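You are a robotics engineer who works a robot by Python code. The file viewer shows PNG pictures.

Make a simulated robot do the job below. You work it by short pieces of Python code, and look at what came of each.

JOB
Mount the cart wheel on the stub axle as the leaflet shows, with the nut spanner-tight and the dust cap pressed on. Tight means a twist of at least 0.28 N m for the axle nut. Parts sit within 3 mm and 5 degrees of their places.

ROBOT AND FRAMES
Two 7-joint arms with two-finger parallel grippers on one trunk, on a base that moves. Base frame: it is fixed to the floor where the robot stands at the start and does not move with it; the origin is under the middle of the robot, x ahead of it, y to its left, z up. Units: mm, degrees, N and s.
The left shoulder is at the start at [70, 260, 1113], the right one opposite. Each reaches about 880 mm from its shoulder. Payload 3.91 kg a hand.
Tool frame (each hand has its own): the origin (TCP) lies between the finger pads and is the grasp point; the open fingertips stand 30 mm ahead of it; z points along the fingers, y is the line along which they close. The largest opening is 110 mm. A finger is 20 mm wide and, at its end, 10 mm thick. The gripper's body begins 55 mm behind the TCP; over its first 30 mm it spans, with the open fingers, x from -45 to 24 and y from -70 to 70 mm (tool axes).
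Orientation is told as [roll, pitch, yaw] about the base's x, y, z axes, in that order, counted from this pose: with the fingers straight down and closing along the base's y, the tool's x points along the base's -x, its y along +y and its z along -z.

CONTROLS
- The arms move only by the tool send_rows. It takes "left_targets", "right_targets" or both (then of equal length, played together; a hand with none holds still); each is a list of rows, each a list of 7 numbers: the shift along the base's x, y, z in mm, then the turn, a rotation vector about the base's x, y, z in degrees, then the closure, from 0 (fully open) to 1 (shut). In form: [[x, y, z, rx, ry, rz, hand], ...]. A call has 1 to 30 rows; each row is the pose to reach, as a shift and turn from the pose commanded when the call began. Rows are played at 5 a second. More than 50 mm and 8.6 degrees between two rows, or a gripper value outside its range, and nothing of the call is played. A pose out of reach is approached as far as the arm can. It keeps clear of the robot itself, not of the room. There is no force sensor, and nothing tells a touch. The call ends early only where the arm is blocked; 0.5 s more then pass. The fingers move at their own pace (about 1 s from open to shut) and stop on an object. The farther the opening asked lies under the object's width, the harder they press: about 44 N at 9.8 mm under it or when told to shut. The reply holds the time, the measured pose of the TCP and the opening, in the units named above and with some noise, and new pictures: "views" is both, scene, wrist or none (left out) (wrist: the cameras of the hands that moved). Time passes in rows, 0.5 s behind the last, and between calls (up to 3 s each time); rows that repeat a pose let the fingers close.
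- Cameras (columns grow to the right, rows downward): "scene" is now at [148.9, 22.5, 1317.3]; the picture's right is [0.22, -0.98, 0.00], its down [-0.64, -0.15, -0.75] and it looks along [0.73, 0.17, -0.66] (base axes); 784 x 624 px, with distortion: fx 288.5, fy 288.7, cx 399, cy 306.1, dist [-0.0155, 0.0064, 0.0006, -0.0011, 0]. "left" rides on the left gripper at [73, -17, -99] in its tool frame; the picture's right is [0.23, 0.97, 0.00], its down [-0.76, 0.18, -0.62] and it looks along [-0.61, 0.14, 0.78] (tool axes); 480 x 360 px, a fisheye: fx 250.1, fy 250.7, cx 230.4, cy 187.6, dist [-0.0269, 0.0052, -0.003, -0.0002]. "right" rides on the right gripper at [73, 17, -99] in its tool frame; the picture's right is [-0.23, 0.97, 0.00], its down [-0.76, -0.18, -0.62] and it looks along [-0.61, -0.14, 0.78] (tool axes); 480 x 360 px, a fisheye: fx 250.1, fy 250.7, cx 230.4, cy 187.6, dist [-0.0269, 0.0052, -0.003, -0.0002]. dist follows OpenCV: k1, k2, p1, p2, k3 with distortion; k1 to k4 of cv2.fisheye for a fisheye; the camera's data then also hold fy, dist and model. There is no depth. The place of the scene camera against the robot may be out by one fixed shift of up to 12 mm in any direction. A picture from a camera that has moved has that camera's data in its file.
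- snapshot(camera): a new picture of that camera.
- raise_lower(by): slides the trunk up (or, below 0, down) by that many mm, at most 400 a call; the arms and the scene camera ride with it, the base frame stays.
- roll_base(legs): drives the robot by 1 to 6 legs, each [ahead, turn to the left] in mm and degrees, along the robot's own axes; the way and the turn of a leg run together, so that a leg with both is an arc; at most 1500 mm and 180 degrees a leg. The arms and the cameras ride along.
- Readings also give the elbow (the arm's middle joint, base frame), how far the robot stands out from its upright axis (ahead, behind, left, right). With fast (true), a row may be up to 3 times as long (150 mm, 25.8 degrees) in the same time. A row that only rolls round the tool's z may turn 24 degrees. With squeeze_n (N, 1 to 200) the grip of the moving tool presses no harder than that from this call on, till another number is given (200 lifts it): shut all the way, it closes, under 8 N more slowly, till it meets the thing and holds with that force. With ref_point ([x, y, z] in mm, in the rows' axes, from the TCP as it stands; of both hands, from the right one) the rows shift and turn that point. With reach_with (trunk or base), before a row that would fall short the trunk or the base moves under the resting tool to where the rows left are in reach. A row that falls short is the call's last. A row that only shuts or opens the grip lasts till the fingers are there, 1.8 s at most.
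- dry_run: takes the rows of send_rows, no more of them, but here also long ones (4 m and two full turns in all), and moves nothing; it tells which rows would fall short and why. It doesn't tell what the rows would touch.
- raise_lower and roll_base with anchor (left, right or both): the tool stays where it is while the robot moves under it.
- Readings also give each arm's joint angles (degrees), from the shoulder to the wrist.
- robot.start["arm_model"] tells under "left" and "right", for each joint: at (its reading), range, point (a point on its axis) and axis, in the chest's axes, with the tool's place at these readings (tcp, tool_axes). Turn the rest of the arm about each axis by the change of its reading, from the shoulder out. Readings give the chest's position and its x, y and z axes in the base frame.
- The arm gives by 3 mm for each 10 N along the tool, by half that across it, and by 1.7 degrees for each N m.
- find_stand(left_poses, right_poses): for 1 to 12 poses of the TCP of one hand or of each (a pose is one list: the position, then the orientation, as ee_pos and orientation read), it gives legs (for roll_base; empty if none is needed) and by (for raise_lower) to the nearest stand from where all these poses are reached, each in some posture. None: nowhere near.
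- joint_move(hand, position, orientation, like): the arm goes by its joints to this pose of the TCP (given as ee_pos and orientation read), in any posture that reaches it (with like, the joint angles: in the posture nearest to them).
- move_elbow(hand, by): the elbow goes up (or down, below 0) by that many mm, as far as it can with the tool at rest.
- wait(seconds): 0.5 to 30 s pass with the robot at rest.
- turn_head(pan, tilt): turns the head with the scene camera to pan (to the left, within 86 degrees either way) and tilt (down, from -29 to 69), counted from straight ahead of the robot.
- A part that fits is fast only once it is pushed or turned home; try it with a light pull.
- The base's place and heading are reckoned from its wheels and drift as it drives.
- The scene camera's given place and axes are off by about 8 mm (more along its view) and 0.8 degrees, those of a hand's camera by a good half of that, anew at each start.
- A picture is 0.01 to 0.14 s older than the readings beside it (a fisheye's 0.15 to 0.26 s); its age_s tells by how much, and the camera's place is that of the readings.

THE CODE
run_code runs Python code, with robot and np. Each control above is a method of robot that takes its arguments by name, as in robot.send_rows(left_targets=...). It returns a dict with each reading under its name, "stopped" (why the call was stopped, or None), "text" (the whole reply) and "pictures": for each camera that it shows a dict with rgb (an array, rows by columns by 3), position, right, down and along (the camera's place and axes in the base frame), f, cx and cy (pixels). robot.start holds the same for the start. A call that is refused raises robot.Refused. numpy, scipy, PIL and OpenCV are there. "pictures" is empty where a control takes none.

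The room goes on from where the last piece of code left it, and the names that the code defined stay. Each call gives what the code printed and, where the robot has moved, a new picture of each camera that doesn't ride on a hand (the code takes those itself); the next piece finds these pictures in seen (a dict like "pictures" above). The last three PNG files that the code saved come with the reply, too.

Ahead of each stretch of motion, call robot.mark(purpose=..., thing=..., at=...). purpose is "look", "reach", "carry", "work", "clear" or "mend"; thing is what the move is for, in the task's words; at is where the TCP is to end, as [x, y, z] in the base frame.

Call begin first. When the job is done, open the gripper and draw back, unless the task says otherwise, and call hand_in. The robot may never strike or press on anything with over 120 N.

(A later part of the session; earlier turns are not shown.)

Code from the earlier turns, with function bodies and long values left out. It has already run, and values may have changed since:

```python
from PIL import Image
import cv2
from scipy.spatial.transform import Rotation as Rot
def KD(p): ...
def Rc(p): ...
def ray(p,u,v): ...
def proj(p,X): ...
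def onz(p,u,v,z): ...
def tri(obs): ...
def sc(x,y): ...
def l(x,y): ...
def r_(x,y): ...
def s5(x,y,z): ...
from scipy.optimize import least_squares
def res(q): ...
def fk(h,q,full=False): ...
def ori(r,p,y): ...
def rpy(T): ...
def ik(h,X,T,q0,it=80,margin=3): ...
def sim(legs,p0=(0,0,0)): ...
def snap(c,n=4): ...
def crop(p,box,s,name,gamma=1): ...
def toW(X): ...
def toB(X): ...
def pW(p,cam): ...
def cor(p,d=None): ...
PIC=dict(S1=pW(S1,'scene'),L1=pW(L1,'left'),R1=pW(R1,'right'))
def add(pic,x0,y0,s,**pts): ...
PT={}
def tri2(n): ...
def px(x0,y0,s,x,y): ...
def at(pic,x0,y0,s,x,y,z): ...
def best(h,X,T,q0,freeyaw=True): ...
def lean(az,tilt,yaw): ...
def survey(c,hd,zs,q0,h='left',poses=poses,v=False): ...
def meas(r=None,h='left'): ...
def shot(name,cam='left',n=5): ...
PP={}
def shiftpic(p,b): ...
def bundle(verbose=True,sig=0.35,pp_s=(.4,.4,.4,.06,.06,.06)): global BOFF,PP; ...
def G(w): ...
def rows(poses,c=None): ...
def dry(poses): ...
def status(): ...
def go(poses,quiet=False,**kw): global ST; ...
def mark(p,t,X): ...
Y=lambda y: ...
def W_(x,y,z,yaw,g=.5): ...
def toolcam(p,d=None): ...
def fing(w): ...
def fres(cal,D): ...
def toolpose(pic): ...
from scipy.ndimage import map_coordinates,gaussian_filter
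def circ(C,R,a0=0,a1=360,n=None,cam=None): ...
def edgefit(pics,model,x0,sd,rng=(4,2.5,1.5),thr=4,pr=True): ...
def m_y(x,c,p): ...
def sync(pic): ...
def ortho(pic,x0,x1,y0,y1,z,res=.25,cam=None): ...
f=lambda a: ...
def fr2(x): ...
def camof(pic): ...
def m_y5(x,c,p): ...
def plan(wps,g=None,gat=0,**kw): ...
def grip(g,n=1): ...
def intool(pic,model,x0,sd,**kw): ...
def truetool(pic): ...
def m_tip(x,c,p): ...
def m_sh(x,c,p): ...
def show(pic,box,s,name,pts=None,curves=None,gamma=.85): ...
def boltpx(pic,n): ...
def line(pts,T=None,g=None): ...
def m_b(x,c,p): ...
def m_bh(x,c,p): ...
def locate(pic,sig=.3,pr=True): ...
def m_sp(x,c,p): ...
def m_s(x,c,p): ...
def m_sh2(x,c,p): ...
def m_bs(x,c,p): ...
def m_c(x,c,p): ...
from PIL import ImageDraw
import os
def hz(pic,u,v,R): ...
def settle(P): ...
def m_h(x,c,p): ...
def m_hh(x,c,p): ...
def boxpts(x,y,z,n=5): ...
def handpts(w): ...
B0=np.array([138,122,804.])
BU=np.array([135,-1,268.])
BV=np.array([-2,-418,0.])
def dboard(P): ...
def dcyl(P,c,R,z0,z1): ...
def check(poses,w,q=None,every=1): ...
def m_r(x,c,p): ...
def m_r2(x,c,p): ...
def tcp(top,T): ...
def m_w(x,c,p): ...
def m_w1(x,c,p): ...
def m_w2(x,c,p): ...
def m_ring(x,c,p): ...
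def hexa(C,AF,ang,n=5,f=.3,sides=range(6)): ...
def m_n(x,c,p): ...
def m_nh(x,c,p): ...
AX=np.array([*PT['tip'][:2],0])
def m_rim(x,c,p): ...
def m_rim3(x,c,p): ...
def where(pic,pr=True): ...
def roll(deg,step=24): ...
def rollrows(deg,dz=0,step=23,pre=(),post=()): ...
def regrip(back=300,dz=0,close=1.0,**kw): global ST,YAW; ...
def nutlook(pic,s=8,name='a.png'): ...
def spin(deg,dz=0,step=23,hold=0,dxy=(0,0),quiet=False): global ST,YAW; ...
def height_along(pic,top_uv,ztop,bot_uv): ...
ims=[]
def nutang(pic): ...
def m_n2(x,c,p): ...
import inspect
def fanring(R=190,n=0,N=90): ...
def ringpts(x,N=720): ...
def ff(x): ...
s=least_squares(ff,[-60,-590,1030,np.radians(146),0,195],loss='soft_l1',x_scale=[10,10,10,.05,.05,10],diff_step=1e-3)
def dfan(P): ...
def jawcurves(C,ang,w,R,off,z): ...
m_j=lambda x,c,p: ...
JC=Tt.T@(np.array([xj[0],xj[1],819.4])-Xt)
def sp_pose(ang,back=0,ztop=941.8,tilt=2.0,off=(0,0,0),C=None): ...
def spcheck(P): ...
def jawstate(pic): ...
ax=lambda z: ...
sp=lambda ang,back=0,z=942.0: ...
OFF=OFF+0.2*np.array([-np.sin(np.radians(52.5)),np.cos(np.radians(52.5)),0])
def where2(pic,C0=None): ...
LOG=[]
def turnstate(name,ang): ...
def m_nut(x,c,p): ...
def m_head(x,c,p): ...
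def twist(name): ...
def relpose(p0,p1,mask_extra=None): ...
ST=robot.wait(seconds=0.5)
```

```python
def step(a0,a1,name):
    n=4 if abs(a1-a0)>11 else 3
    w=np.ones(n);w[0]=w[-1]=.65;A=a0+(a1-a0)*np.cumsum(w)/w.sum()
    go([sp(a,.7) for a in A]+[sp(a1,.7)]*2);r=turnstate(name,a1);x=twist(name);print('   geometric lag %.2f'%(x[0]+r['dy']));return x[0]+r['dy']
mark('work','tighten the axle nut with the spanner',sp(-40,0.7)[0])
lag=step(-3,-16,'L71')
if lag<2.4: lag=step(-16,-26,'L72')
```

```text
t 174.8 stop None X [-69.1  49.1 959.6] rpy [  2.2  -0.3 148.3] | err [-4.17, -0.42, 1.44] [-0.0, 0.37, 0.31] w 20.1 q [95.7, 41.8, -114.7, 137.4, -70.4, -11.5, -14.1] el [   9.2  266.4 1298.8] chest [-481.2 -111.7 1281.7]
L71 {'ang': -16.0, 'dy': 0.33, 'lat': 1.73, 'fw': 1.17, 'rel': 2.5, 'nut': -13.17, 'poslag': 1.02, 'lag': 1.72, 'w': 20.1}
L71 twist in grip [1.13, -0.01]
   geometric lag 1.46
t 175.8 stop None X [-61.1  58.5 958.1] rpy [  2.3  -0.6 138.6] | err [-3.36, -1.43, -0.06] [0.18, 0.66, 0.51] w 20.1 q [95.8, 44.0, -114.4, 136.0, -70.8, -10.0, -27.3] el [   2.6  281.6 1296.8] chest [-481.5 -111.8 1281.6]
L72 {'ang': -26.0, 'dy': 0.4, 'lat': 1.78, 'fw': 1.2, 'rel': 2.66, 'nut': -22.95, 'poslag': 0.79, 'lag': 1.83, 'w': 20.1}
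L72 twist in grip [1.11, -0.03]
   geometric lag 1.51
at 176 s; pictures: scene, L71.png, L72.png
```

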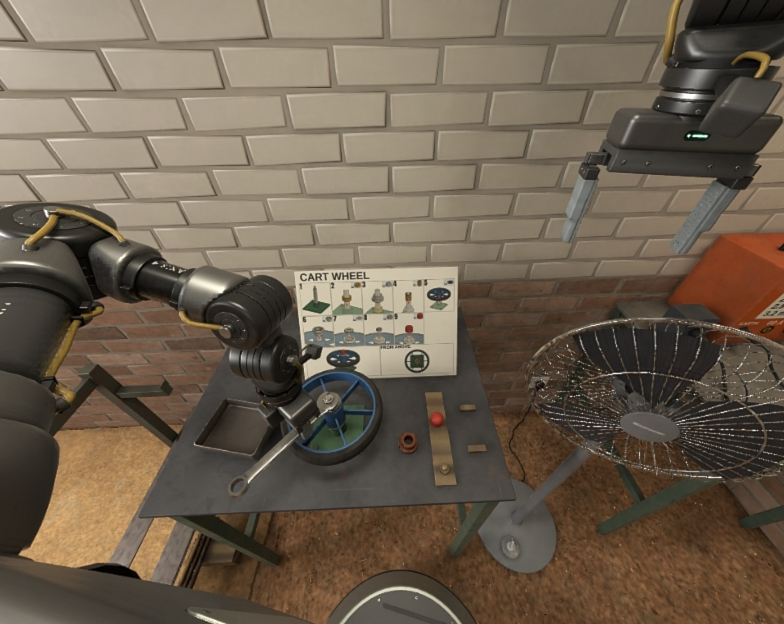

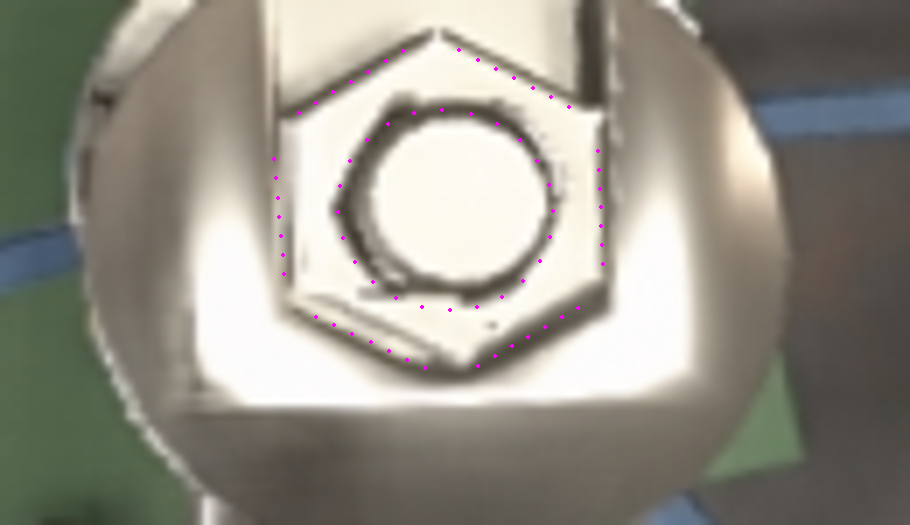

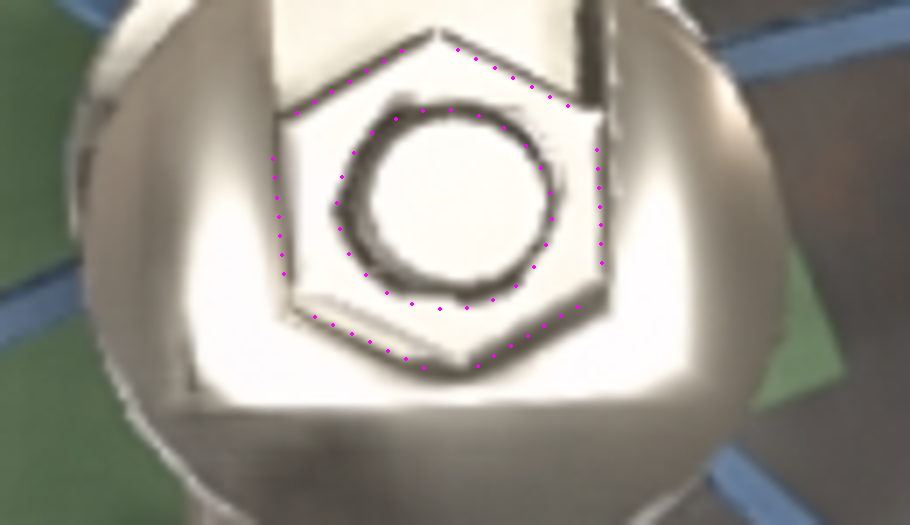

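```python
Pt=[sp(a,.7) for a in range(-26,-131,-13)];check(Pt,20);spcheck(Pt[-3:])
def step(a0,a1,name):
    n=3;w=np.ones(n);w[0]=w[-1]=.7;A=a0+(a1-a0)*np.cumsum(w)/w.sum()
    go([sp(a,.7) for a in A]+[sp(a1,.7)],quiet=True);r=turnstate(name,a1);lag=r['dy']+np.degrees((r['lat']-.35)/71.4);print('   geometric lag %.2f'%lag,ST['time_s'],ST['left_joint angles']);return lag
a=-26;k=73
mark('work','tighten the axle nut with the spanner',sp(-74,0.7)[0])
while a>-70:
    lag=step(a,a-12,'L%d'%k);a-=12;k+=1
    if lag>2.2 or abs(LOG[-1]['fw']-1.3)>1.5 or ST['left_width']>20.4:break
print(a,k)
```

```text
0 [-57.8  59.9 958.2] board 188 arm 267 wall 379 wheel 17 axle 37 table 126 fan 376 e0 [  96.   44. -114.  136.  -71.  -11.  -28.]
1 [-46.   71.2 958.2] board 187 arm 256 wall 378 wheel 17 axle 37 table 126 fan 368 e0 [  96.   47. -114.  133.  -71.   -9.  -46.]
2 [-32.   79.6 958.2] board 177 arm 242 wall 381 wheel 17 axle 38 table 126 fan 361 e0 [  96.   48. -115.  131.  -71.   -8.  -63.]
3 [-16.4  84.6 958.2] board 163 arm 228 wall 375 wheel 17 axle 38 table 126 fan 355 e0 [  97.   48. -115.  127.  -71.   -6.  -79.]
4 [ -0.2  86.  958.2] board 149 arm 214 wall 360 wheel 17 axle 39 table 126 fan 353 e0 [  97.   48. -115.  124.  -71.   -5.  -95.]
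5 [ 16.   83.6 958.2] board 128 arm 199 wall 336 wheel 17 axle 39 table 126 fan 353 e0 [  97.   47. -115.  120.  -71.   -3. -111.]
6 [ 31.2  77.8 958.2] board 112 arm 186 wall 318 wheel 17 axle 39 table 126 fan 345 e0 [  98.   45. -116.  116.  -71.   -2. -125.]
7 [ 44.7  68.6 958.2] board 101 arm 175 wall 307 wheel 17 axle 40 table 126 fan 340 e0 [  98.   43. -116.  113.  -70.   -1. -139.]
8 [ 55.8  56.6 958.2] board 96 arm 166 wall 302 wheel 17 axle 40 table 126 fan 338 e0 [  98.   41. -117.  110.  -70.   -0. -152.]
0 [ 31.  78. 958.] zmin 931 board 101 wheel 24 cap 210 axle 0 fan 374
1 [ 45.  69. 958.] zmin 931 board 59 wheel 24 cap 208 axle 0 fan 372
2 [ 56.  57. 958.] zmin 931 board 15 wheel 24 cap 208 axle 0 fan 372
L73 {'ang': -38.0, 'dy': 0.53, 'lat': 2.08, 'fw': 1.38, 'rel': 1.66, 'nut': -35.81, 'poslag': 0.35, 'lag': 2.19, 'w': 20.0}
   geometric lag 1.91 176.9 [95.7, 46.4, -114.0, 134.0, -71.2, -8.9, -43.4]
L74 {'ang': -50.0, 'dy': 0.64, 'lat': 2.28, 'fw': 1.48, 'rel': 2.05, 'nut': -47.31, 'poslag': 1.45, 'lag': 2.47, 'w': 20.0}
   geometric lag 2.19 178.0 [95.6, 47.5, -115.0, 131.0, -70.5, -8.3, -59.5]
L75 {'ang': -62.0, 'dy': 1.66, 'lat': 2.55, 'fw': 0.81, 'rel': 3.14, 'nut': -57.2, 'poslag': 5.15, 'lag': 3.7, 'w': 20.9}
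   geometric lag 3.42 179.0 [95.6, 48.2, -114.7, 128.1, -70.8, -6.7, -73.8]
-62 76
at 179 s; pictures: scene, L73.png, L74.png, L75.png
```

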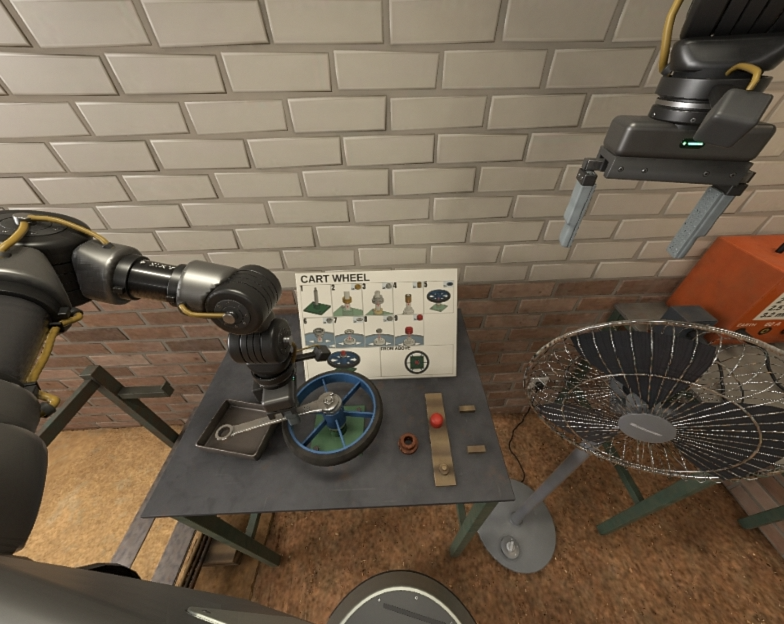

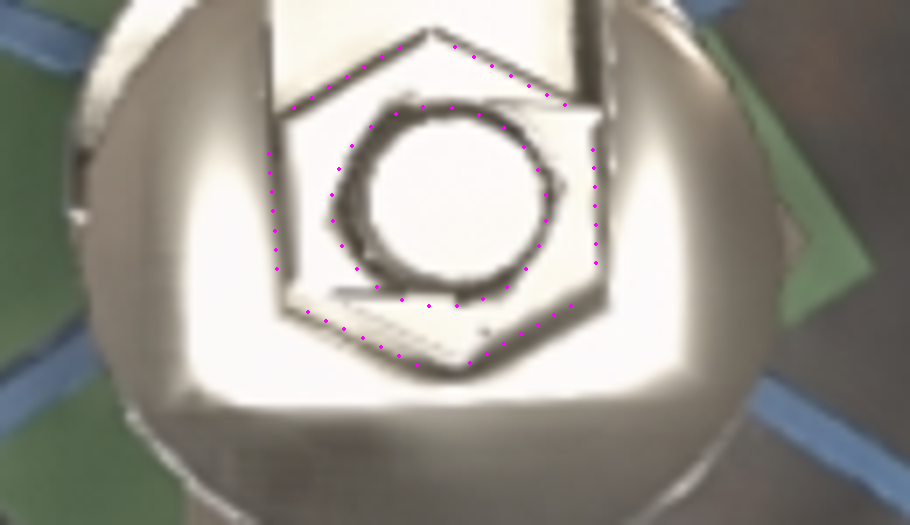

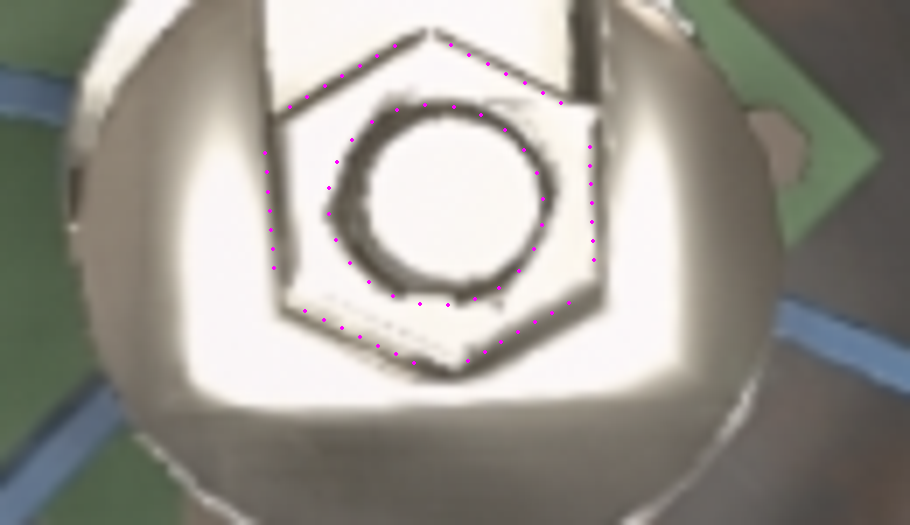

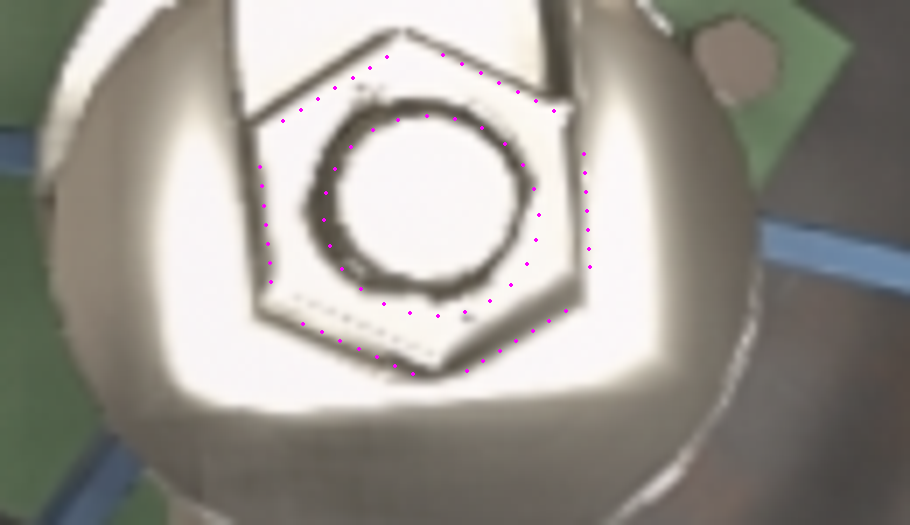

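```python
mark('clear','spanner off the axle nut',sp(-56.7,30)[0])
go([sp(-60,.7),sp(-58,.7),sp(-56.9,.7)]+[sp(-56.9,.7)]*2);r=turnstate('L76',-56.9);twist('L76');show('L76',(200,0,330,75),7,'a.png');show('L76',(0,0,480,360),2,'b.png')
```

```text
t 180.0 stop None X [-28.3  82.1 959.1] rpy [  2.1  -0.2 106.7] | err [-1.99, 0.26, 0.94] [0.18, 0.16, -0.49] w 20.1 q [95.6, 48.1, -114.4, 129.1, -71.2, -7.5, -69.6] el [ -10.7  305.1 1302.6] chest [-480.7 -109.  1287.8]
L76 {'ang': -56.9, 'dy': -0.49, 'lat': 1.54, 'fw': 1.58, 'rel': 2.87, 'nut': -54.52, 'poslag': -0.88, 'lag': 0.74, 'w': 20.1}
L76 twist in grip [0.56, 0.25]
at 180 s; pictures: scene, L76.png, a.png, b.png
```

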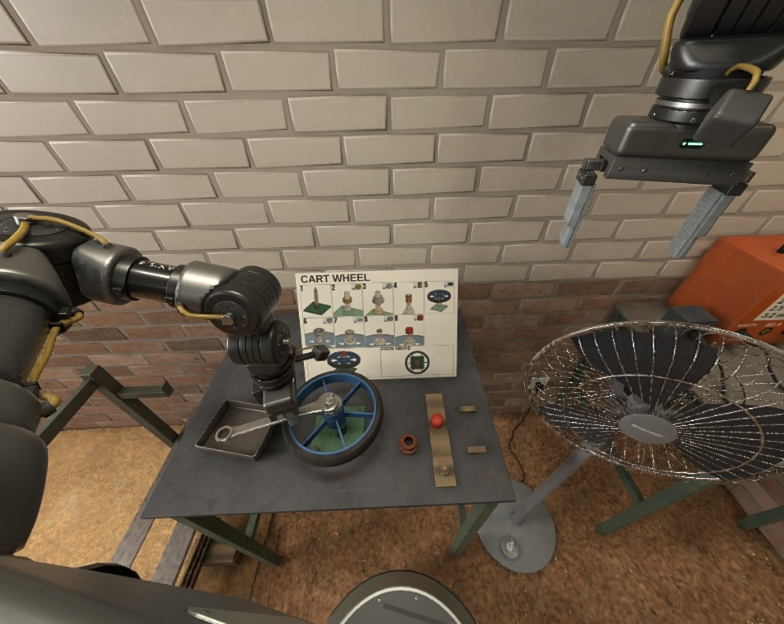

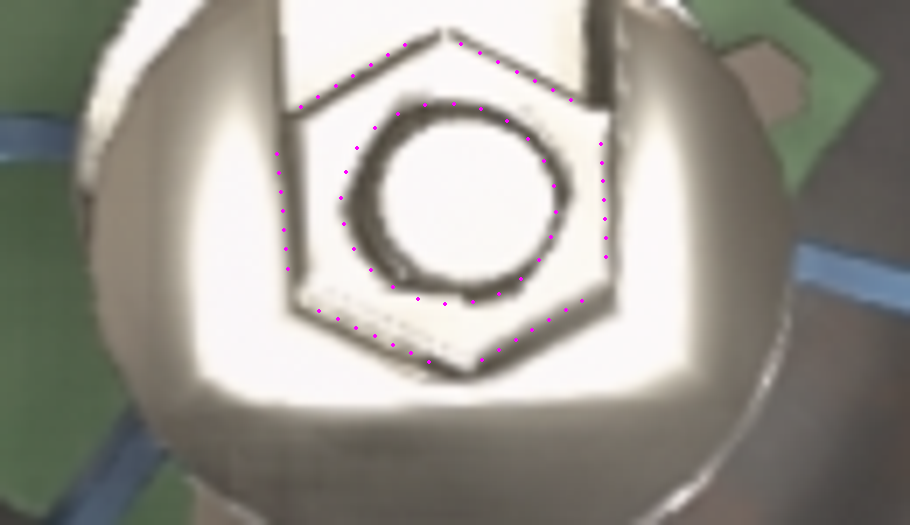

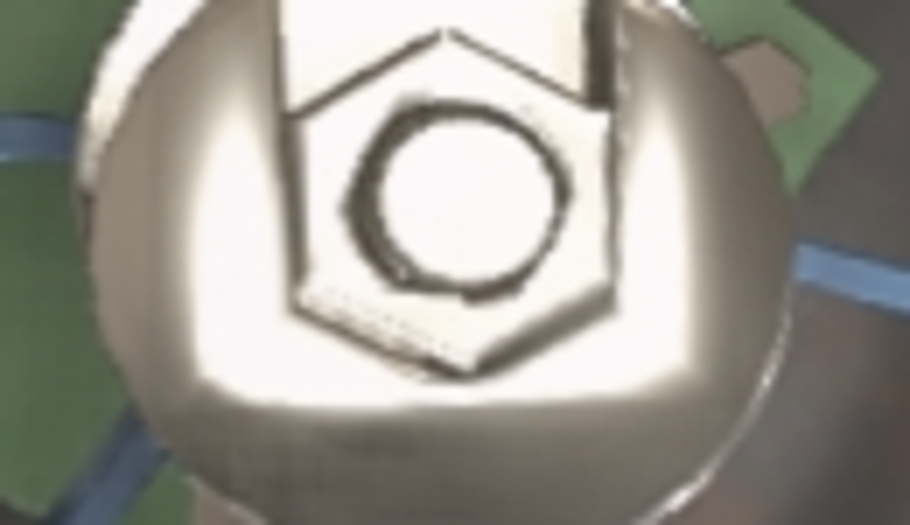

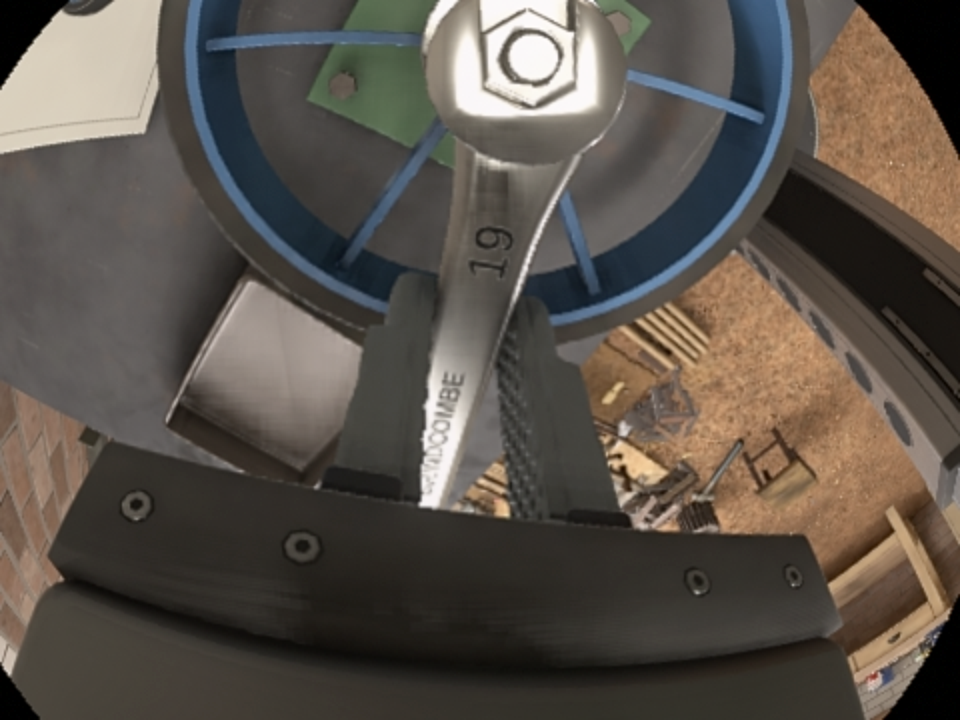

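```python
TB=lean(90,2.5,-181.0);XB=np.array([12.4,-306.0,835.6])
X0,T0_,_=sp(-56.6,0.7)
X1,T1,_=sp(-56.4,22,943.0)
Rz=lambda d:Rot.from_euler('z',d,degrees=True).as_matrix()
P=plan([(X1,T1),(X1+[-10,8,30],T1),(np.array([-60,30,1008.]),Rz(-55)@TB),(np.array([-35,-200,962.]),Rz(-8)@TB),(np.array([12,-301,868.]),TB),(XB+[0,0,7],TB)],rnd=6,v=38,acc=7)
print(len(P));spcheck(P);check(P,20,every=3)
for X,T,g in P[:6]:
    C=X+OFF+T@JC;a=np.radians(-56);print(np.round([(AX-C)[:2]@[np.cos(a),np.sin(a)],(AX-C)[:2]@[-np.sin(a),np.cos(a)],C[2]],2))
```

```text
19
0 [-30.  87. 958.] zmin 931 board 163 wheel 24 cap 217 axle 0 fan 381
1 [-38.  98. 960.] zmin 933 board 171 wheel 26 cap 229 axle 0 fan 392
2 [-45. 104. 978.] zmin 951 board 185 wheel 44 cap 243 axle 8 fan 398
3 [-51.  91. 993.] zmin 966 board 193 wheel 59 cap 240 axle 24 fan 384
4 [ -56.   58. 1001.] zmin 974 board 193 wheel 67 cap 220 axle 31 fan 353
5 [ -59.   22. 1006.] zmin 979 board 191 wheel 72 cap 199 axle 37 fan 321
6 [-55. -14. 999.] zmin 972 board 178 wheel 65 cap 173 axle 45 fan 291
7 [-51. -50. 992.] zmin 965 board 166 wheel 58 cap 150 axle 61 fan 262
8 [-47. -86. 985.] zmin 958 board 156 wheel 51 cap 132 axle 87 fan 236
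9 [ -43. -122.  978.] zmin 951 board 147 wheel 49 cap 119 axle 118 fan 212
10 [ -40. -158.  970.] zmin 943 board 139 wheel 68 cap 108 axle 152 fan 190
11 [ -36. -195.  963.] zmin 936 board 132 wheel 92 cap 101 axle 182 fan 165
12 [ -25. -222.  941.] zmin 914 board 113 wheel 113 cap 80 axle 208 fan 146
13 [ -13. -248.  918.] zmin 891 board 92 wheel 138 cap 56 axle 233 fan 134
14 [  -2. -271.  896.] zmin 869 board 73 wheel 162 cap 41 axle 257 fan 120
15 [   7. -290.  878.] zmin 851 board 57 wheel 181 cap 45 axle 276 fan 109
16 [  12. -302.  863.] zmin 836 board 46 wheel 194 cap 53 axle 287 fan 103
17 [  12. -305.  849.] zmin 822 board 40 wheel 199 cap 56 axle 290 fan 107
18 [  12. -306.  843.] zmin 816 board 37 wheel 202 cap 57 axle 291 fan 109
0 [-30.2  87.4 958.5] board 175 arm 241 wall 386 wheel 17 axle 44 table 126 fan 363 e0 [  96.   49. -114.  130.  -71.   -7.  -69.]
3 [-51.   91.  993.2] board 209 arm 275 wall 401 wheel 52 axle 57 table 161 fan 375 e0 [ 101.   51. -113.  138.  -74.   -4.  -59.]
6 [-55.2 -13.9 999.2] board 206 arm 281 wall 380 wheel 58 axle 25 table 167 fan 307 e0 [ 100.   32. -110.  133.  -71.   -2.  -23.]
9 [ -43.4 -122.3  977.5] board 179 arm 263 wall 360 wheel 39 axle 92 table 145 fan 191 e0 [  96.   16. -108.  118.  -70.   -2.    0.]
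12 [ -24.7 -222.   941.5] board 148 arm 232 wall 343 wheel 101 axle 147 table 109 fan 90 e0 [  91.    2. -108.   95.  -69.   -1.   11.]
15 [   7.  -290.3  878. ] board 91 arm 175 wall 311 wheel 126 axle 199 table 46 fan 24 e0 [  84.  -10. -113.   67.  -65.    3.    2.]
18 [  12.4 -306.   842.6] board 70 arm 155 wall 306 wheel 134 axle 214 table 10 fan 9 e0 [  80.  -14. -116.   56.  -62.    5.   -2.]
[  7.5  -0.1 942.3]
[ 20.9  -0.  943.8]
[ 29.7   2.2 961.9]
[ 21.   10.6 977. ]
[ -4.6  24.5 985. ]
[-32.5  38.  990.3]
at 180 s; pictures: none, as the robot has not moved
```

```python
A_=[sp(-56.6,5),sp(-56.5,13),sp(-56.4,23,943.5)]
st=dict(X=A_[-1][0],T=A_[-1][1],g=1.0)
P2=plan([(st['X']+[-9,7,28],st['T']),(np.array([-60,30,1008.]),Rz(-55)@TB),(np.array([-35,-200,962.]),Rz(-8)@TB),(np.array([12,-301,868.]),TB),(XB+[0,0,7],TB)],rnd=8,v=38,acc=11,start=st)
go(A_,quiet=True) if False else None
mark('carry','spanner back to its blocks',XB)
go(settle(A_+P2));shot('L77');twist('L77');show('L77',(0,0,480,360),2,'a.png',pts={k:PT[k] for k in['brown','sFL','sFR','bN']});show('L77',(0,0,160,230),4.5,'b.png');show('L77',(190,0,330,150),7,'c.png')
```

```text
t 184.5 stop None X [  10.8 -308.4  842.6] rpy [  2.5   0.  178.6] | err [-1.63, -2.37, 0.0] [0.0, 0.04, -0.45] w 20.0 q [79.8, -14.9, -118.7, 56.1, -60.4, 5.7, -1.2] el [ -40.5  -87.1 1211.4] chest [-479.6 -111.6 1290.1]
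L77 twist in grip [0.54, 0.33]
at 185 s; pictures: scene, a.png, b.png, c.png
```

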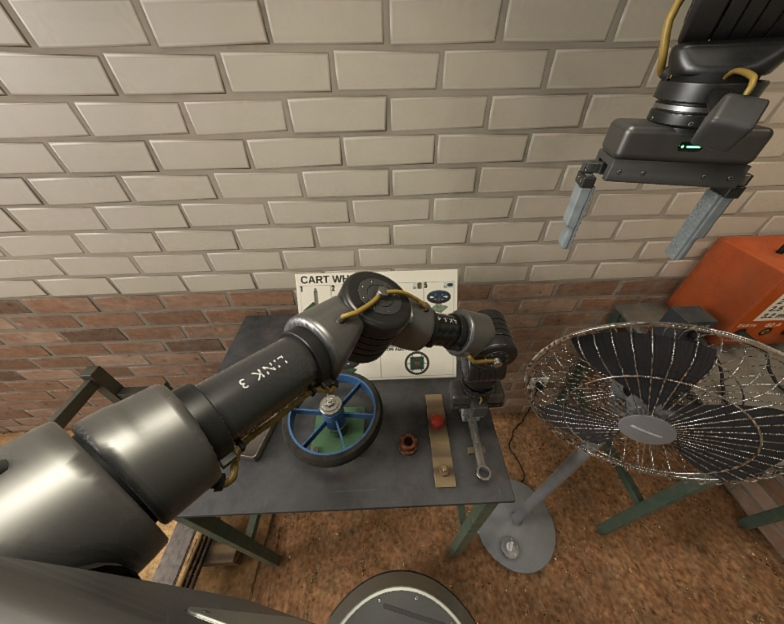

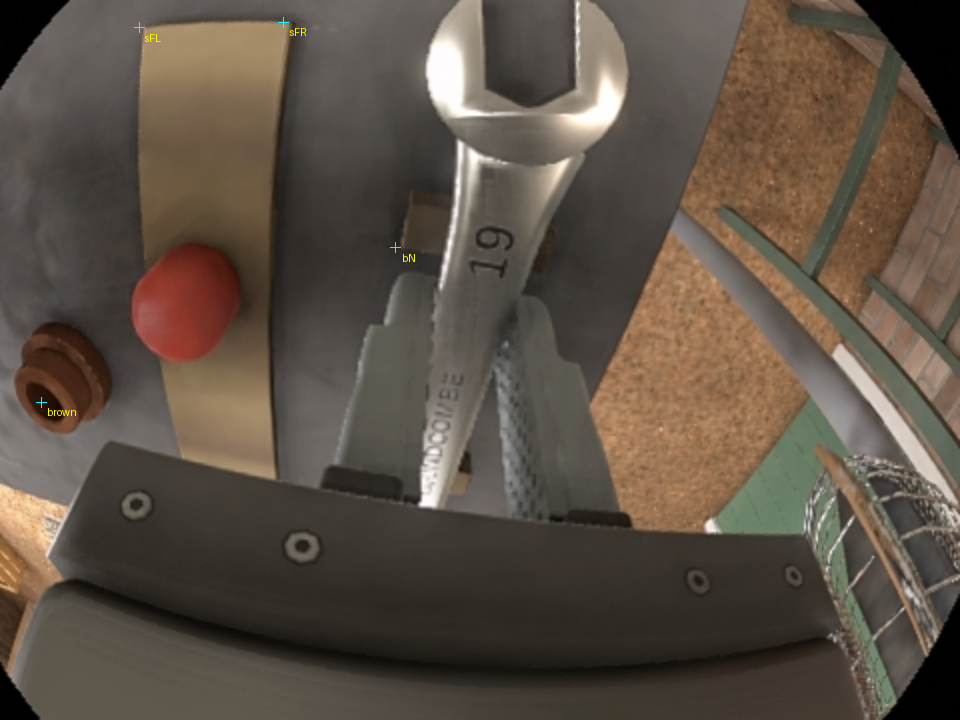

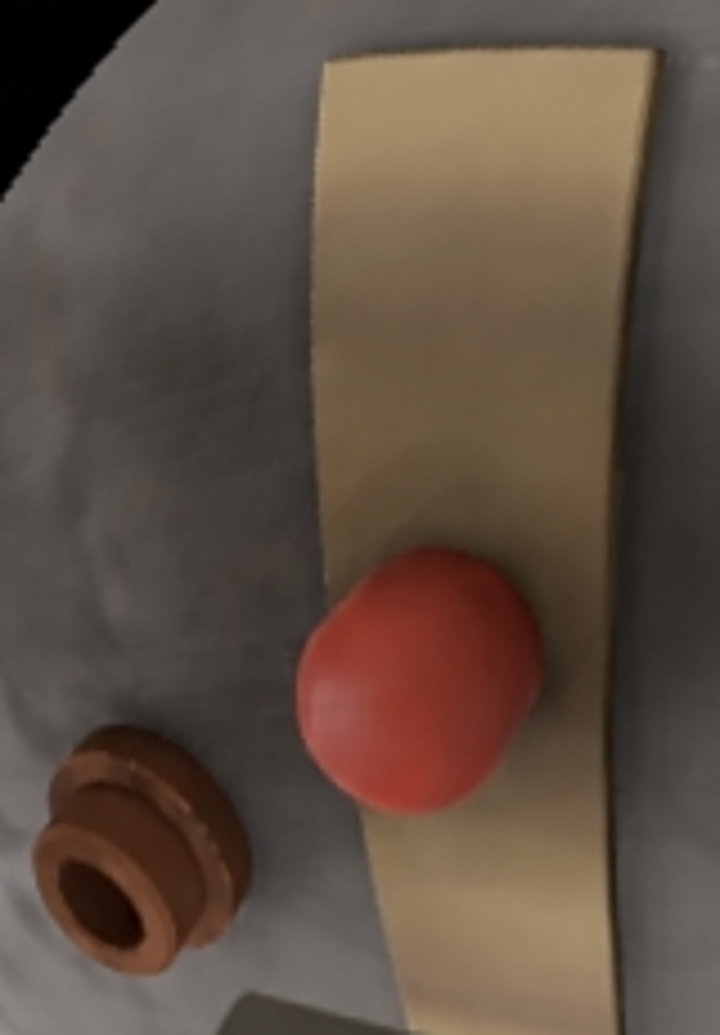

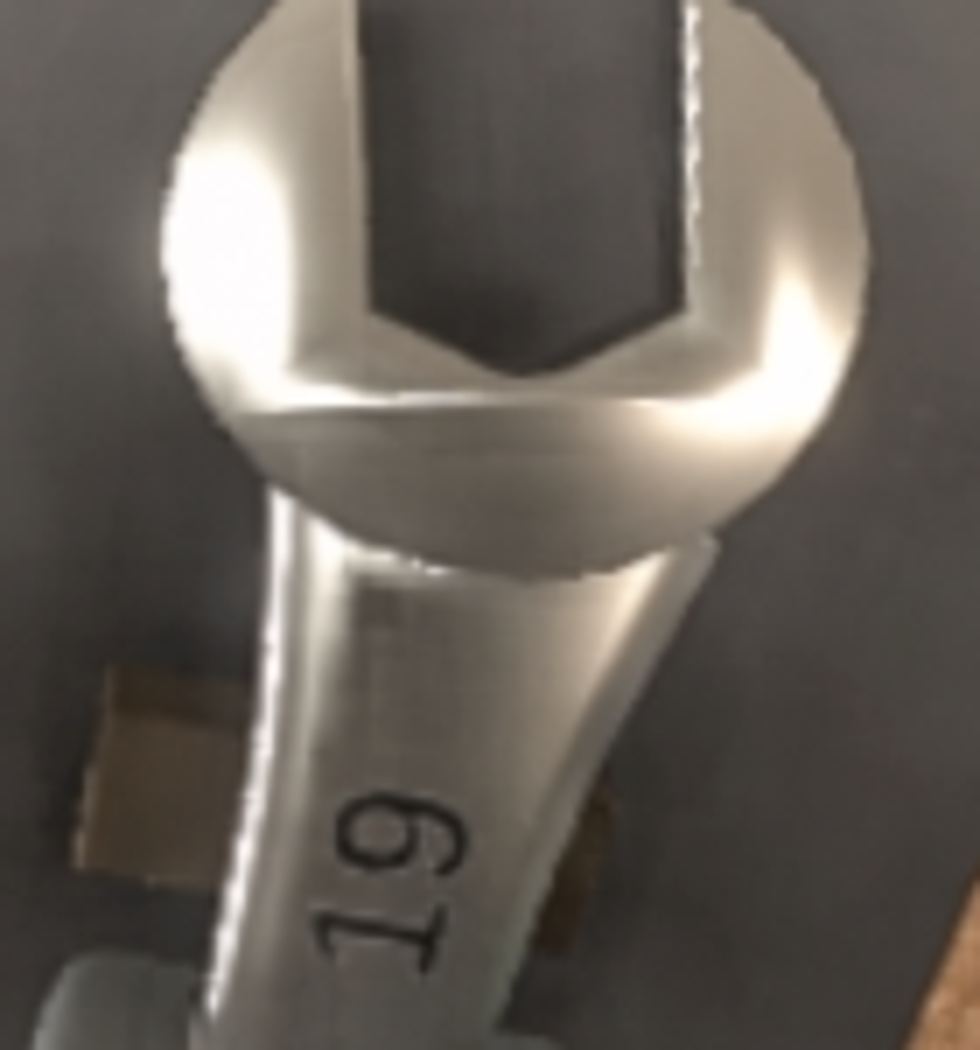

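```python
add('L77',0,0,4.5,sFL=(325,63),sFR=(654,49),brown=(101,903));add('L77',190,0,7,bN=(78,865));Xt,Tt=locate('L77')
def redcontour(pic,X):
    c=camof(pic);u=proj(c,np.array([X]))[0];im=PIC[pic]['rgb'].astype(float);S=6
    x0,y0=int(max(u[0]-55,0)),int(max(u[1]-55,0));sub=im[y0:int(u[1]+55),x0:int(u[0]+55)]
    f=(sub[...,0]-1.25*sub[...,1]-.1*sub[...,2]);f=f/(gaussian_filter(sub[...,0],1.5)+15)
    F=cv2.resize(f,None,fx=S,fy=S,interpolation=cv2.INTER_CUBIC);cy,cx=int((u[1]-y0)*S),int((u[0]-x0)*S)
    m=(F>0.5*np.percentile(F[cy-30:cy+30,cx-30:cx+30],60)-.02).astype(np.uint8)
    cs,_=cv2.findContours(m,cv2.RETR_EXTERNAL,cv2.CHAIN_APPROX_NONE);cs=[k for k in cs if cv2.pointPolygonTest(k,(cx,cy),False)>=0][0][:,0]
    cs=cs[::max(len(cs)//60,1)];return np.c_[(cs[:,0]+.5)/S-.5+x0,(cs[:,1]+.5)/S-.5+y0]
def capprof(R,h1,h2,p,n=16):
    t=np.linspace(0,np.pi/2,n);return np.r_[[0],h1+h2*np.sin(t)**(2/p)],np.r_[[R],R*np.abs(np.cos(t))**(2/p)]
def cappts(C,R,h1,h2,p):
    z,r=capprof(R,h1,h2,p);a=np.linspace(0,2*np.pi,90,endpoint=False)
    return (np.array(C)+np.stack([r[:,None]*np.cos(a),r[:,None]*np.sin(a),z[:,None]+0*a],-1)).reshape(-1,3)
from scipy.spatial import ConvexHull
def sild(c,Pts,uv):
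    h=ConvexHull(proj(c,Pts));return (uv@h.equations[:,:2].T+h.equations[:,2]).max(1)
cp=['L39','L53','L55','L77','L31','L36']
CT={p:redcontour(p,[0,-218,818]) for p in cp}
f=lambda x:np.concatenate([sild(camof(p),cappts(x[:3],*x[3:]),CT[p]) for p in cp]+[[(x[2]-806)/.3,(x[6]-2)/1]])
s=least_squares(f,[0,-218,806,18,12,14,2],loss='soft_l1',f_scale=.5);xcap=s.x;print(np.round(xcap,2).tolist(),np.round(np.median(np.abs(s.fun)),2))
ims=[]
for p in cp:
    u=CT[p].mean(0);box=(int(u[0]-40),int(u[1]-40),int(u[0]+40),int(u[1]+40));Q=cappts(xcap[:3],*xcap[3:]);h=ConvexHull(proj(camof(p),Q))
    show(p,box,4.5,'t.png',curves=[Q[h.vertices]]);ims.append(np.array(Image.open('t.png')))
Image.fromarray(np.vstack([np.hstack(ims[:3]),np.hstack(ims[3:])])).save('a.png');os.remove('t.png')
```

```text
L77 res [0.1, -0.5, -0.1, 0.2, 0.1, 0.2, -0.2, 0.1] tool [10.66, -305.89, 844.57] [2.49, -0.06, 178.46] -cmd [-1.74, 0.11, 1.97]
code126:11: RuntimeWarning: divide by zero encountered in power
  t=np.linspace(0,np.pi/2,n);return np.r_[[0],h1+h2*np.sin(t)**(2/p)],np.r_[[R],R*np.abs(np.cos(t))**(2/p)]
code2:18: RuntimeWarning: invalid value encountered in multiply
  return np.c_[K[0,0]*s*c[:,0]+K[0,2],K[1,1]*s*c[:,1]+K[1,2]]
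Traceback (most recent call last):
  File "code126", line 21, in <module>
    s=least_squares(f,[0,-218,806,18,12,14,2],loss='soft_l1',f_scale=.5);xcap=s.x;print(np.round(xcap,2).tolist(),np.round(np.median(np.abs(s.fun)),2))
  File "code126", line 20, in <lambda>
    f=lambda x:np.concatenate([sild(camof(p),cappts(x[:3],*x[3:]),CT[p]) for p in cp]+[[(x[2]-806)/.3,(x[6]-2)/1]])
                               ~~~~^^^^^^^^^^^^^^^^^^^^^^^^^^^^^^^^^^^^^
  File "code126", line 17, in sild
    h=ConvexHull(proj(c,Pts));return (uv@h.equations[:,:2].T+h.equations[:,2]).max(1)
ValueError: Points cannot contain NaN
at 185 s; pictures: none, as the robot has not moved
```

```python
s=least_squares(f,[0,-218,806,18,12,14,2],loss='soft_l1',f_scale=.5,bounds=([-20,-240,800,10,0,2,1.3],[20,-200,812,25,40,25,5]));xcap=s.x;print(np.round(xcap,2).tolist(),np.round(np.median(np.abs(s.fun)),2))
def capsheet():
    ims=[]
    for p in cp:
        u=CT[p].mean(0);box=(int(u[0])-40,int(u[1])-40,int(u[0])+40,int(u[1])+40);Q=cappts(xcap[:3],*xcap[3:]);h=ConvexHull(proj(camof(p),Q))
        show(p,box,4.5,'t.png',curves=[Q[h.vertices]]);im=Image.open('t.png').convert('RGB');d=ImageDraw.Draw(im)
        for x,y in (CT[p]+.5-box[:2])*4.5:d.ellipse([x-1,y-1,x+1,y+1],fill=(0,255,0))
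        ims.append(np.array(im))
    Image.fromarray(np.vstack([np.hstack(ims[:3]),np.hstack(ims[3:])])).save('a.png');os.remove('t.png')
capsheet()
```

```text
[3.57, -223.43, 806.91, 15.41, 15.8, 11.0, 1.93] 0.29
at 185 s; pictures: a.png
```

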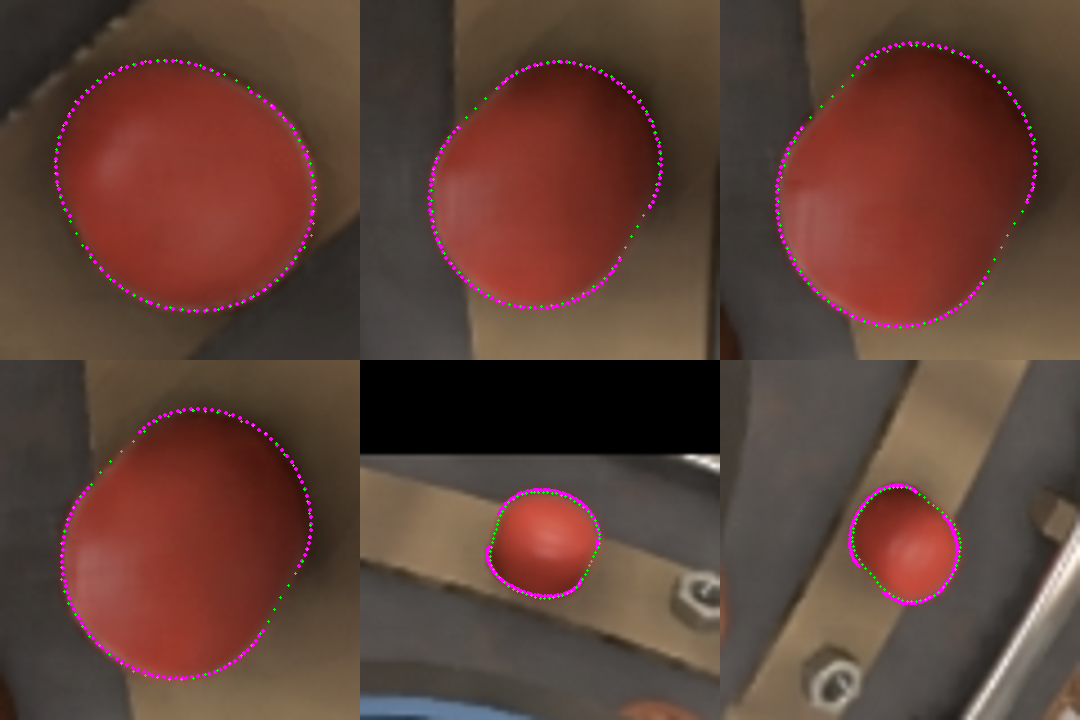

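```python
P9=np.array([[205,-150,935.]])
for k,p in PIC.items():
    if k.startswith('_'):continue
    c=camof(k);u=proj(c,P9)[0];H_,W2=p['rgb'].shape[:2]
    if 0<u[0]<W2 and 0<u[1]<(H_ if p['cam']=='scene' else 235):print(k,np.round(u),round(np.linalg.norm(c['position']-P9[0])))
```

```text
S1 [483. 280.] 661
L1 [ 30. 129.] 531
R1 [326. 166.] 441
S2 [402. 326.] 767
L2 [ 30. 128.] 530
R2 [371. 110.] 635
S3 [402. 327.] 769
S5 [402. 327.] 769
S12 [402. 326.] 767
S16 [402. 327.] 768
S26 [402. 327.] 768
S39 [402. 327.] 768
L50 [464. 213.] 319
S52 [402. 327.] 767
S56 [402. 326.] 765
at 185 s; pictures: none, as the robot has not moved
```

```python
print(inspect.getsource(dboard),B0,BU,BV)
def board(pic,s0,s1,t0,t1,res=.3):
    ss=np.arange(s0,s1,res);tt=np.arange(t1,t0,-res);Tg,Sg=np.meshgrid(tt,ss,indexing='ij')
    e_s=(PT['lfBR']-PT['lfBL']);e_s/=np.linalg.norm(e_s);e_t=PT['lfTL']-PT['lfBL'];e_t/=np.linalg.norm(e_t)
    X=PT['lfBL']+Sg.ravel()[:,None]*e_s+Tg.ravel()[:,None]*e_t;u=proj(camof(pic),X).astype(np.float32)
    return cv2.remap(PIC[pic]['rgb'],u[:,0].reshape(Sg.shape),u[:,1].reshape(Sg.shape),cv2.INTER_CUBIC)
Image.fromarray(np.vstack([board(p,60,400,0,190,.35) for p in['R1','R2']])).save('a.png')
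```

```text
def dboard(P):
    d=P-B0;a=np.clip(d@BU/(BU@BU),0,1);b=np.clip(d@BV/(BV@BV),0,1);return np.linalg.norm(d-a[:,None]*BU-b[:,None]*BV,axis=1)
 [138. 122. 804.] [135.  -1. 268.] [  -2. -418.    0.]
at 185 s; pictures: a.png
```

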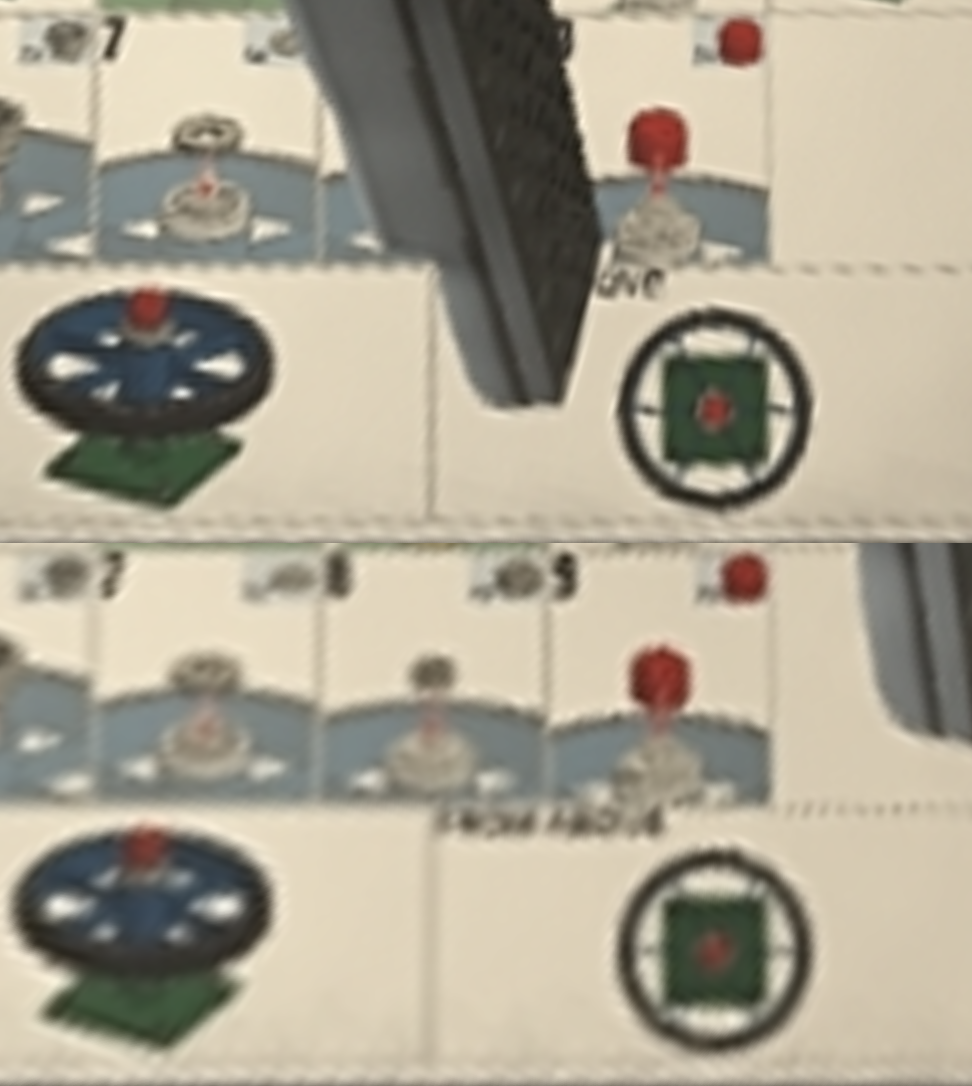

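```python
XB=np.array([13.2,-306.2,834.3])
mark('carry','spanner back to its blocks',XB)
go(line([[12.8,-306.1,838.5],[13.1,-306.2,835.5],XB,XB],T=TB))
shot('L78')
mark('clear','spanner',[13,-302,868])
go(grip(G(50),1));shot('L79')
XC=np.array([5.0,-223.2,838.6])
mark('reach','dust cap',XC)
P=plan([(np.array([13,-304,872.]),TB),(np.array([7,-262,884.]),Y(-180)),(np.array([5,-223.2,880.]),Y(-180)),(XC,Y(-180))],rnd=7,v=26,acc=10)
for X,T,g in P:print(np.round(X,1),g)
show('L78',(0,0,480,360),2,'a.png');show('L79',(0,0,480,360),2,'b.png')
```

```text
t 185.4 stop None X [  12.  -308.1  834. ] rpy [  2.4   0.  178.6] | err [-1.24, -1.9, -0.3] [0.1, 0.04, -0.45] w 20.0 q [78.9, -15.5, -119.4, 54.2, -59.8, 6.1, -2.1] el [ -42.   -89.7 1205. ] chest [-479.6 -111.6 1290.1]
t 186.2 stop None X [  10.8 -307.7  836. ] rpy [  2.4  -0.1 179.1] | err [-2.38, -1.5, 1.7] [0.1, 0.14, 0.05] w 50.2 q [78.8, -15.3, -119.2, 54.4, -59.9, 5.9, -1.7] el [ -39.4  -90.1 1205.6] chest [-479.8 -111.5 1290.1]
[  13.1 -305.6  844. ] 0.545
[  13.  -304.5  863.3] 0.545
[  10.6 -287.   876.9] 0.545
[   7.2 -262.9  883.4] 0.545
[   5.8 -237.9  881.5] 0.545
[   5.  -223.2  867.6] 0.545
[   5.  -223.2  848.3] 0.545
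[   5.  -223.2  838.6] 0.545
at 186 s; pictures: scene, a.png, b.png
```

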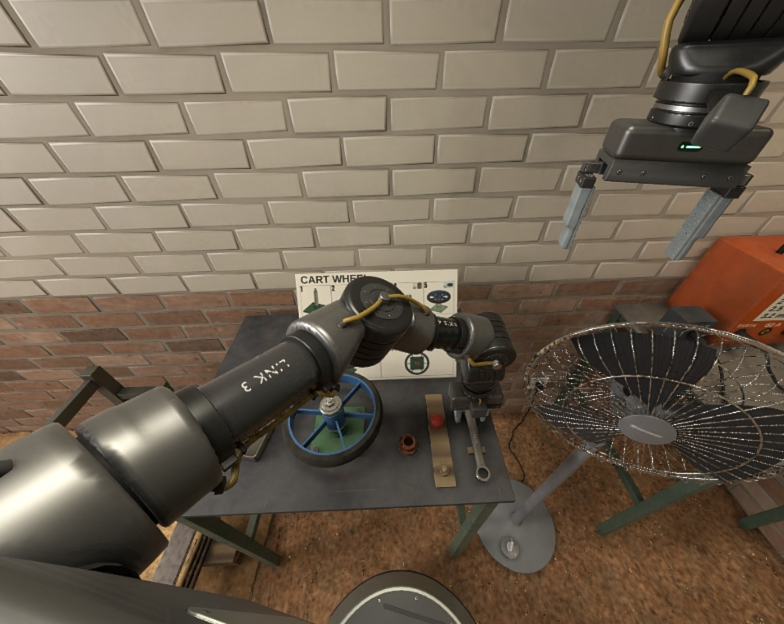

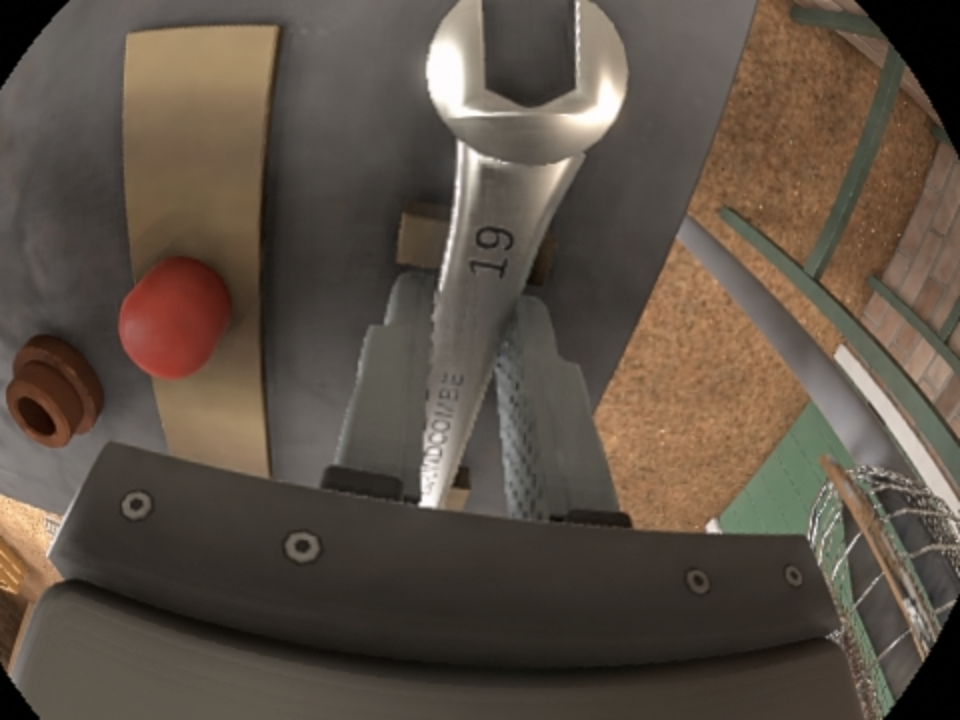

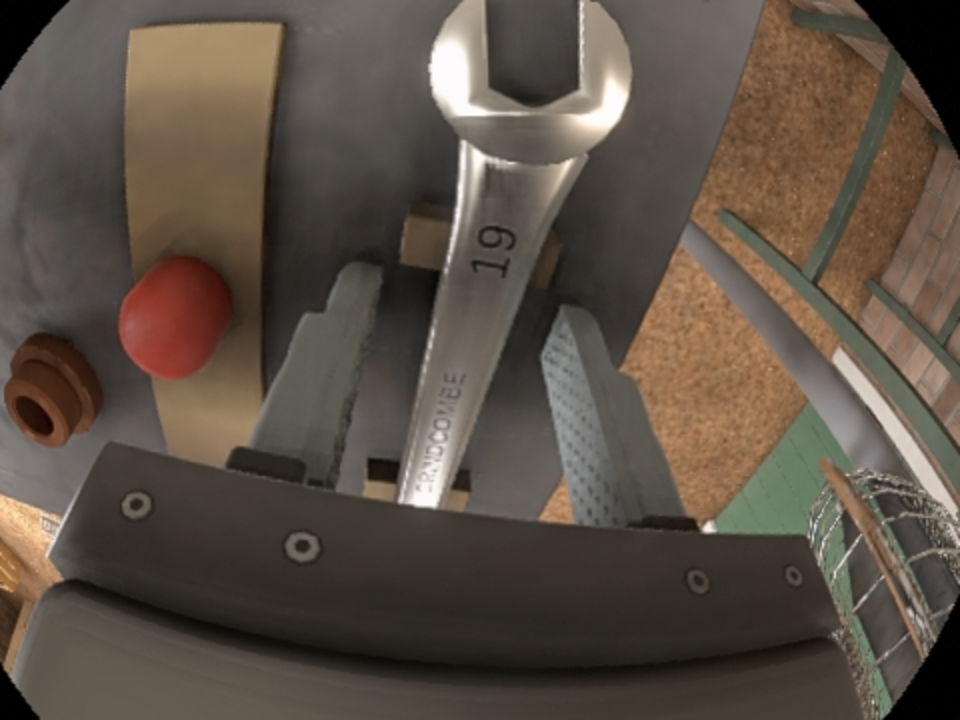

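```python
go(P+[P[-1]]);shot('L80');show('L80',(0,0,480,360),2.2,'a.png',pts={k:PT[k] for k in['brown','sFL','sFR','bN']})
```

```text
t 188.3 stop None X [   3.5 -224.9  838. ] rpy [  0.1  -0.1 179.6] | err [-1.53, -1.67, -0.6] [-0.1, 0.1, -0.45] w 50.2 q [80.2, -2.3, -116.1, 75.7, -62.7, -3.3, 4.3] el [  -1.4  -15.1 1213.5] chest [-479.8 -111.2 1290.1]
at 188 s; pictures: scene, a.png
```

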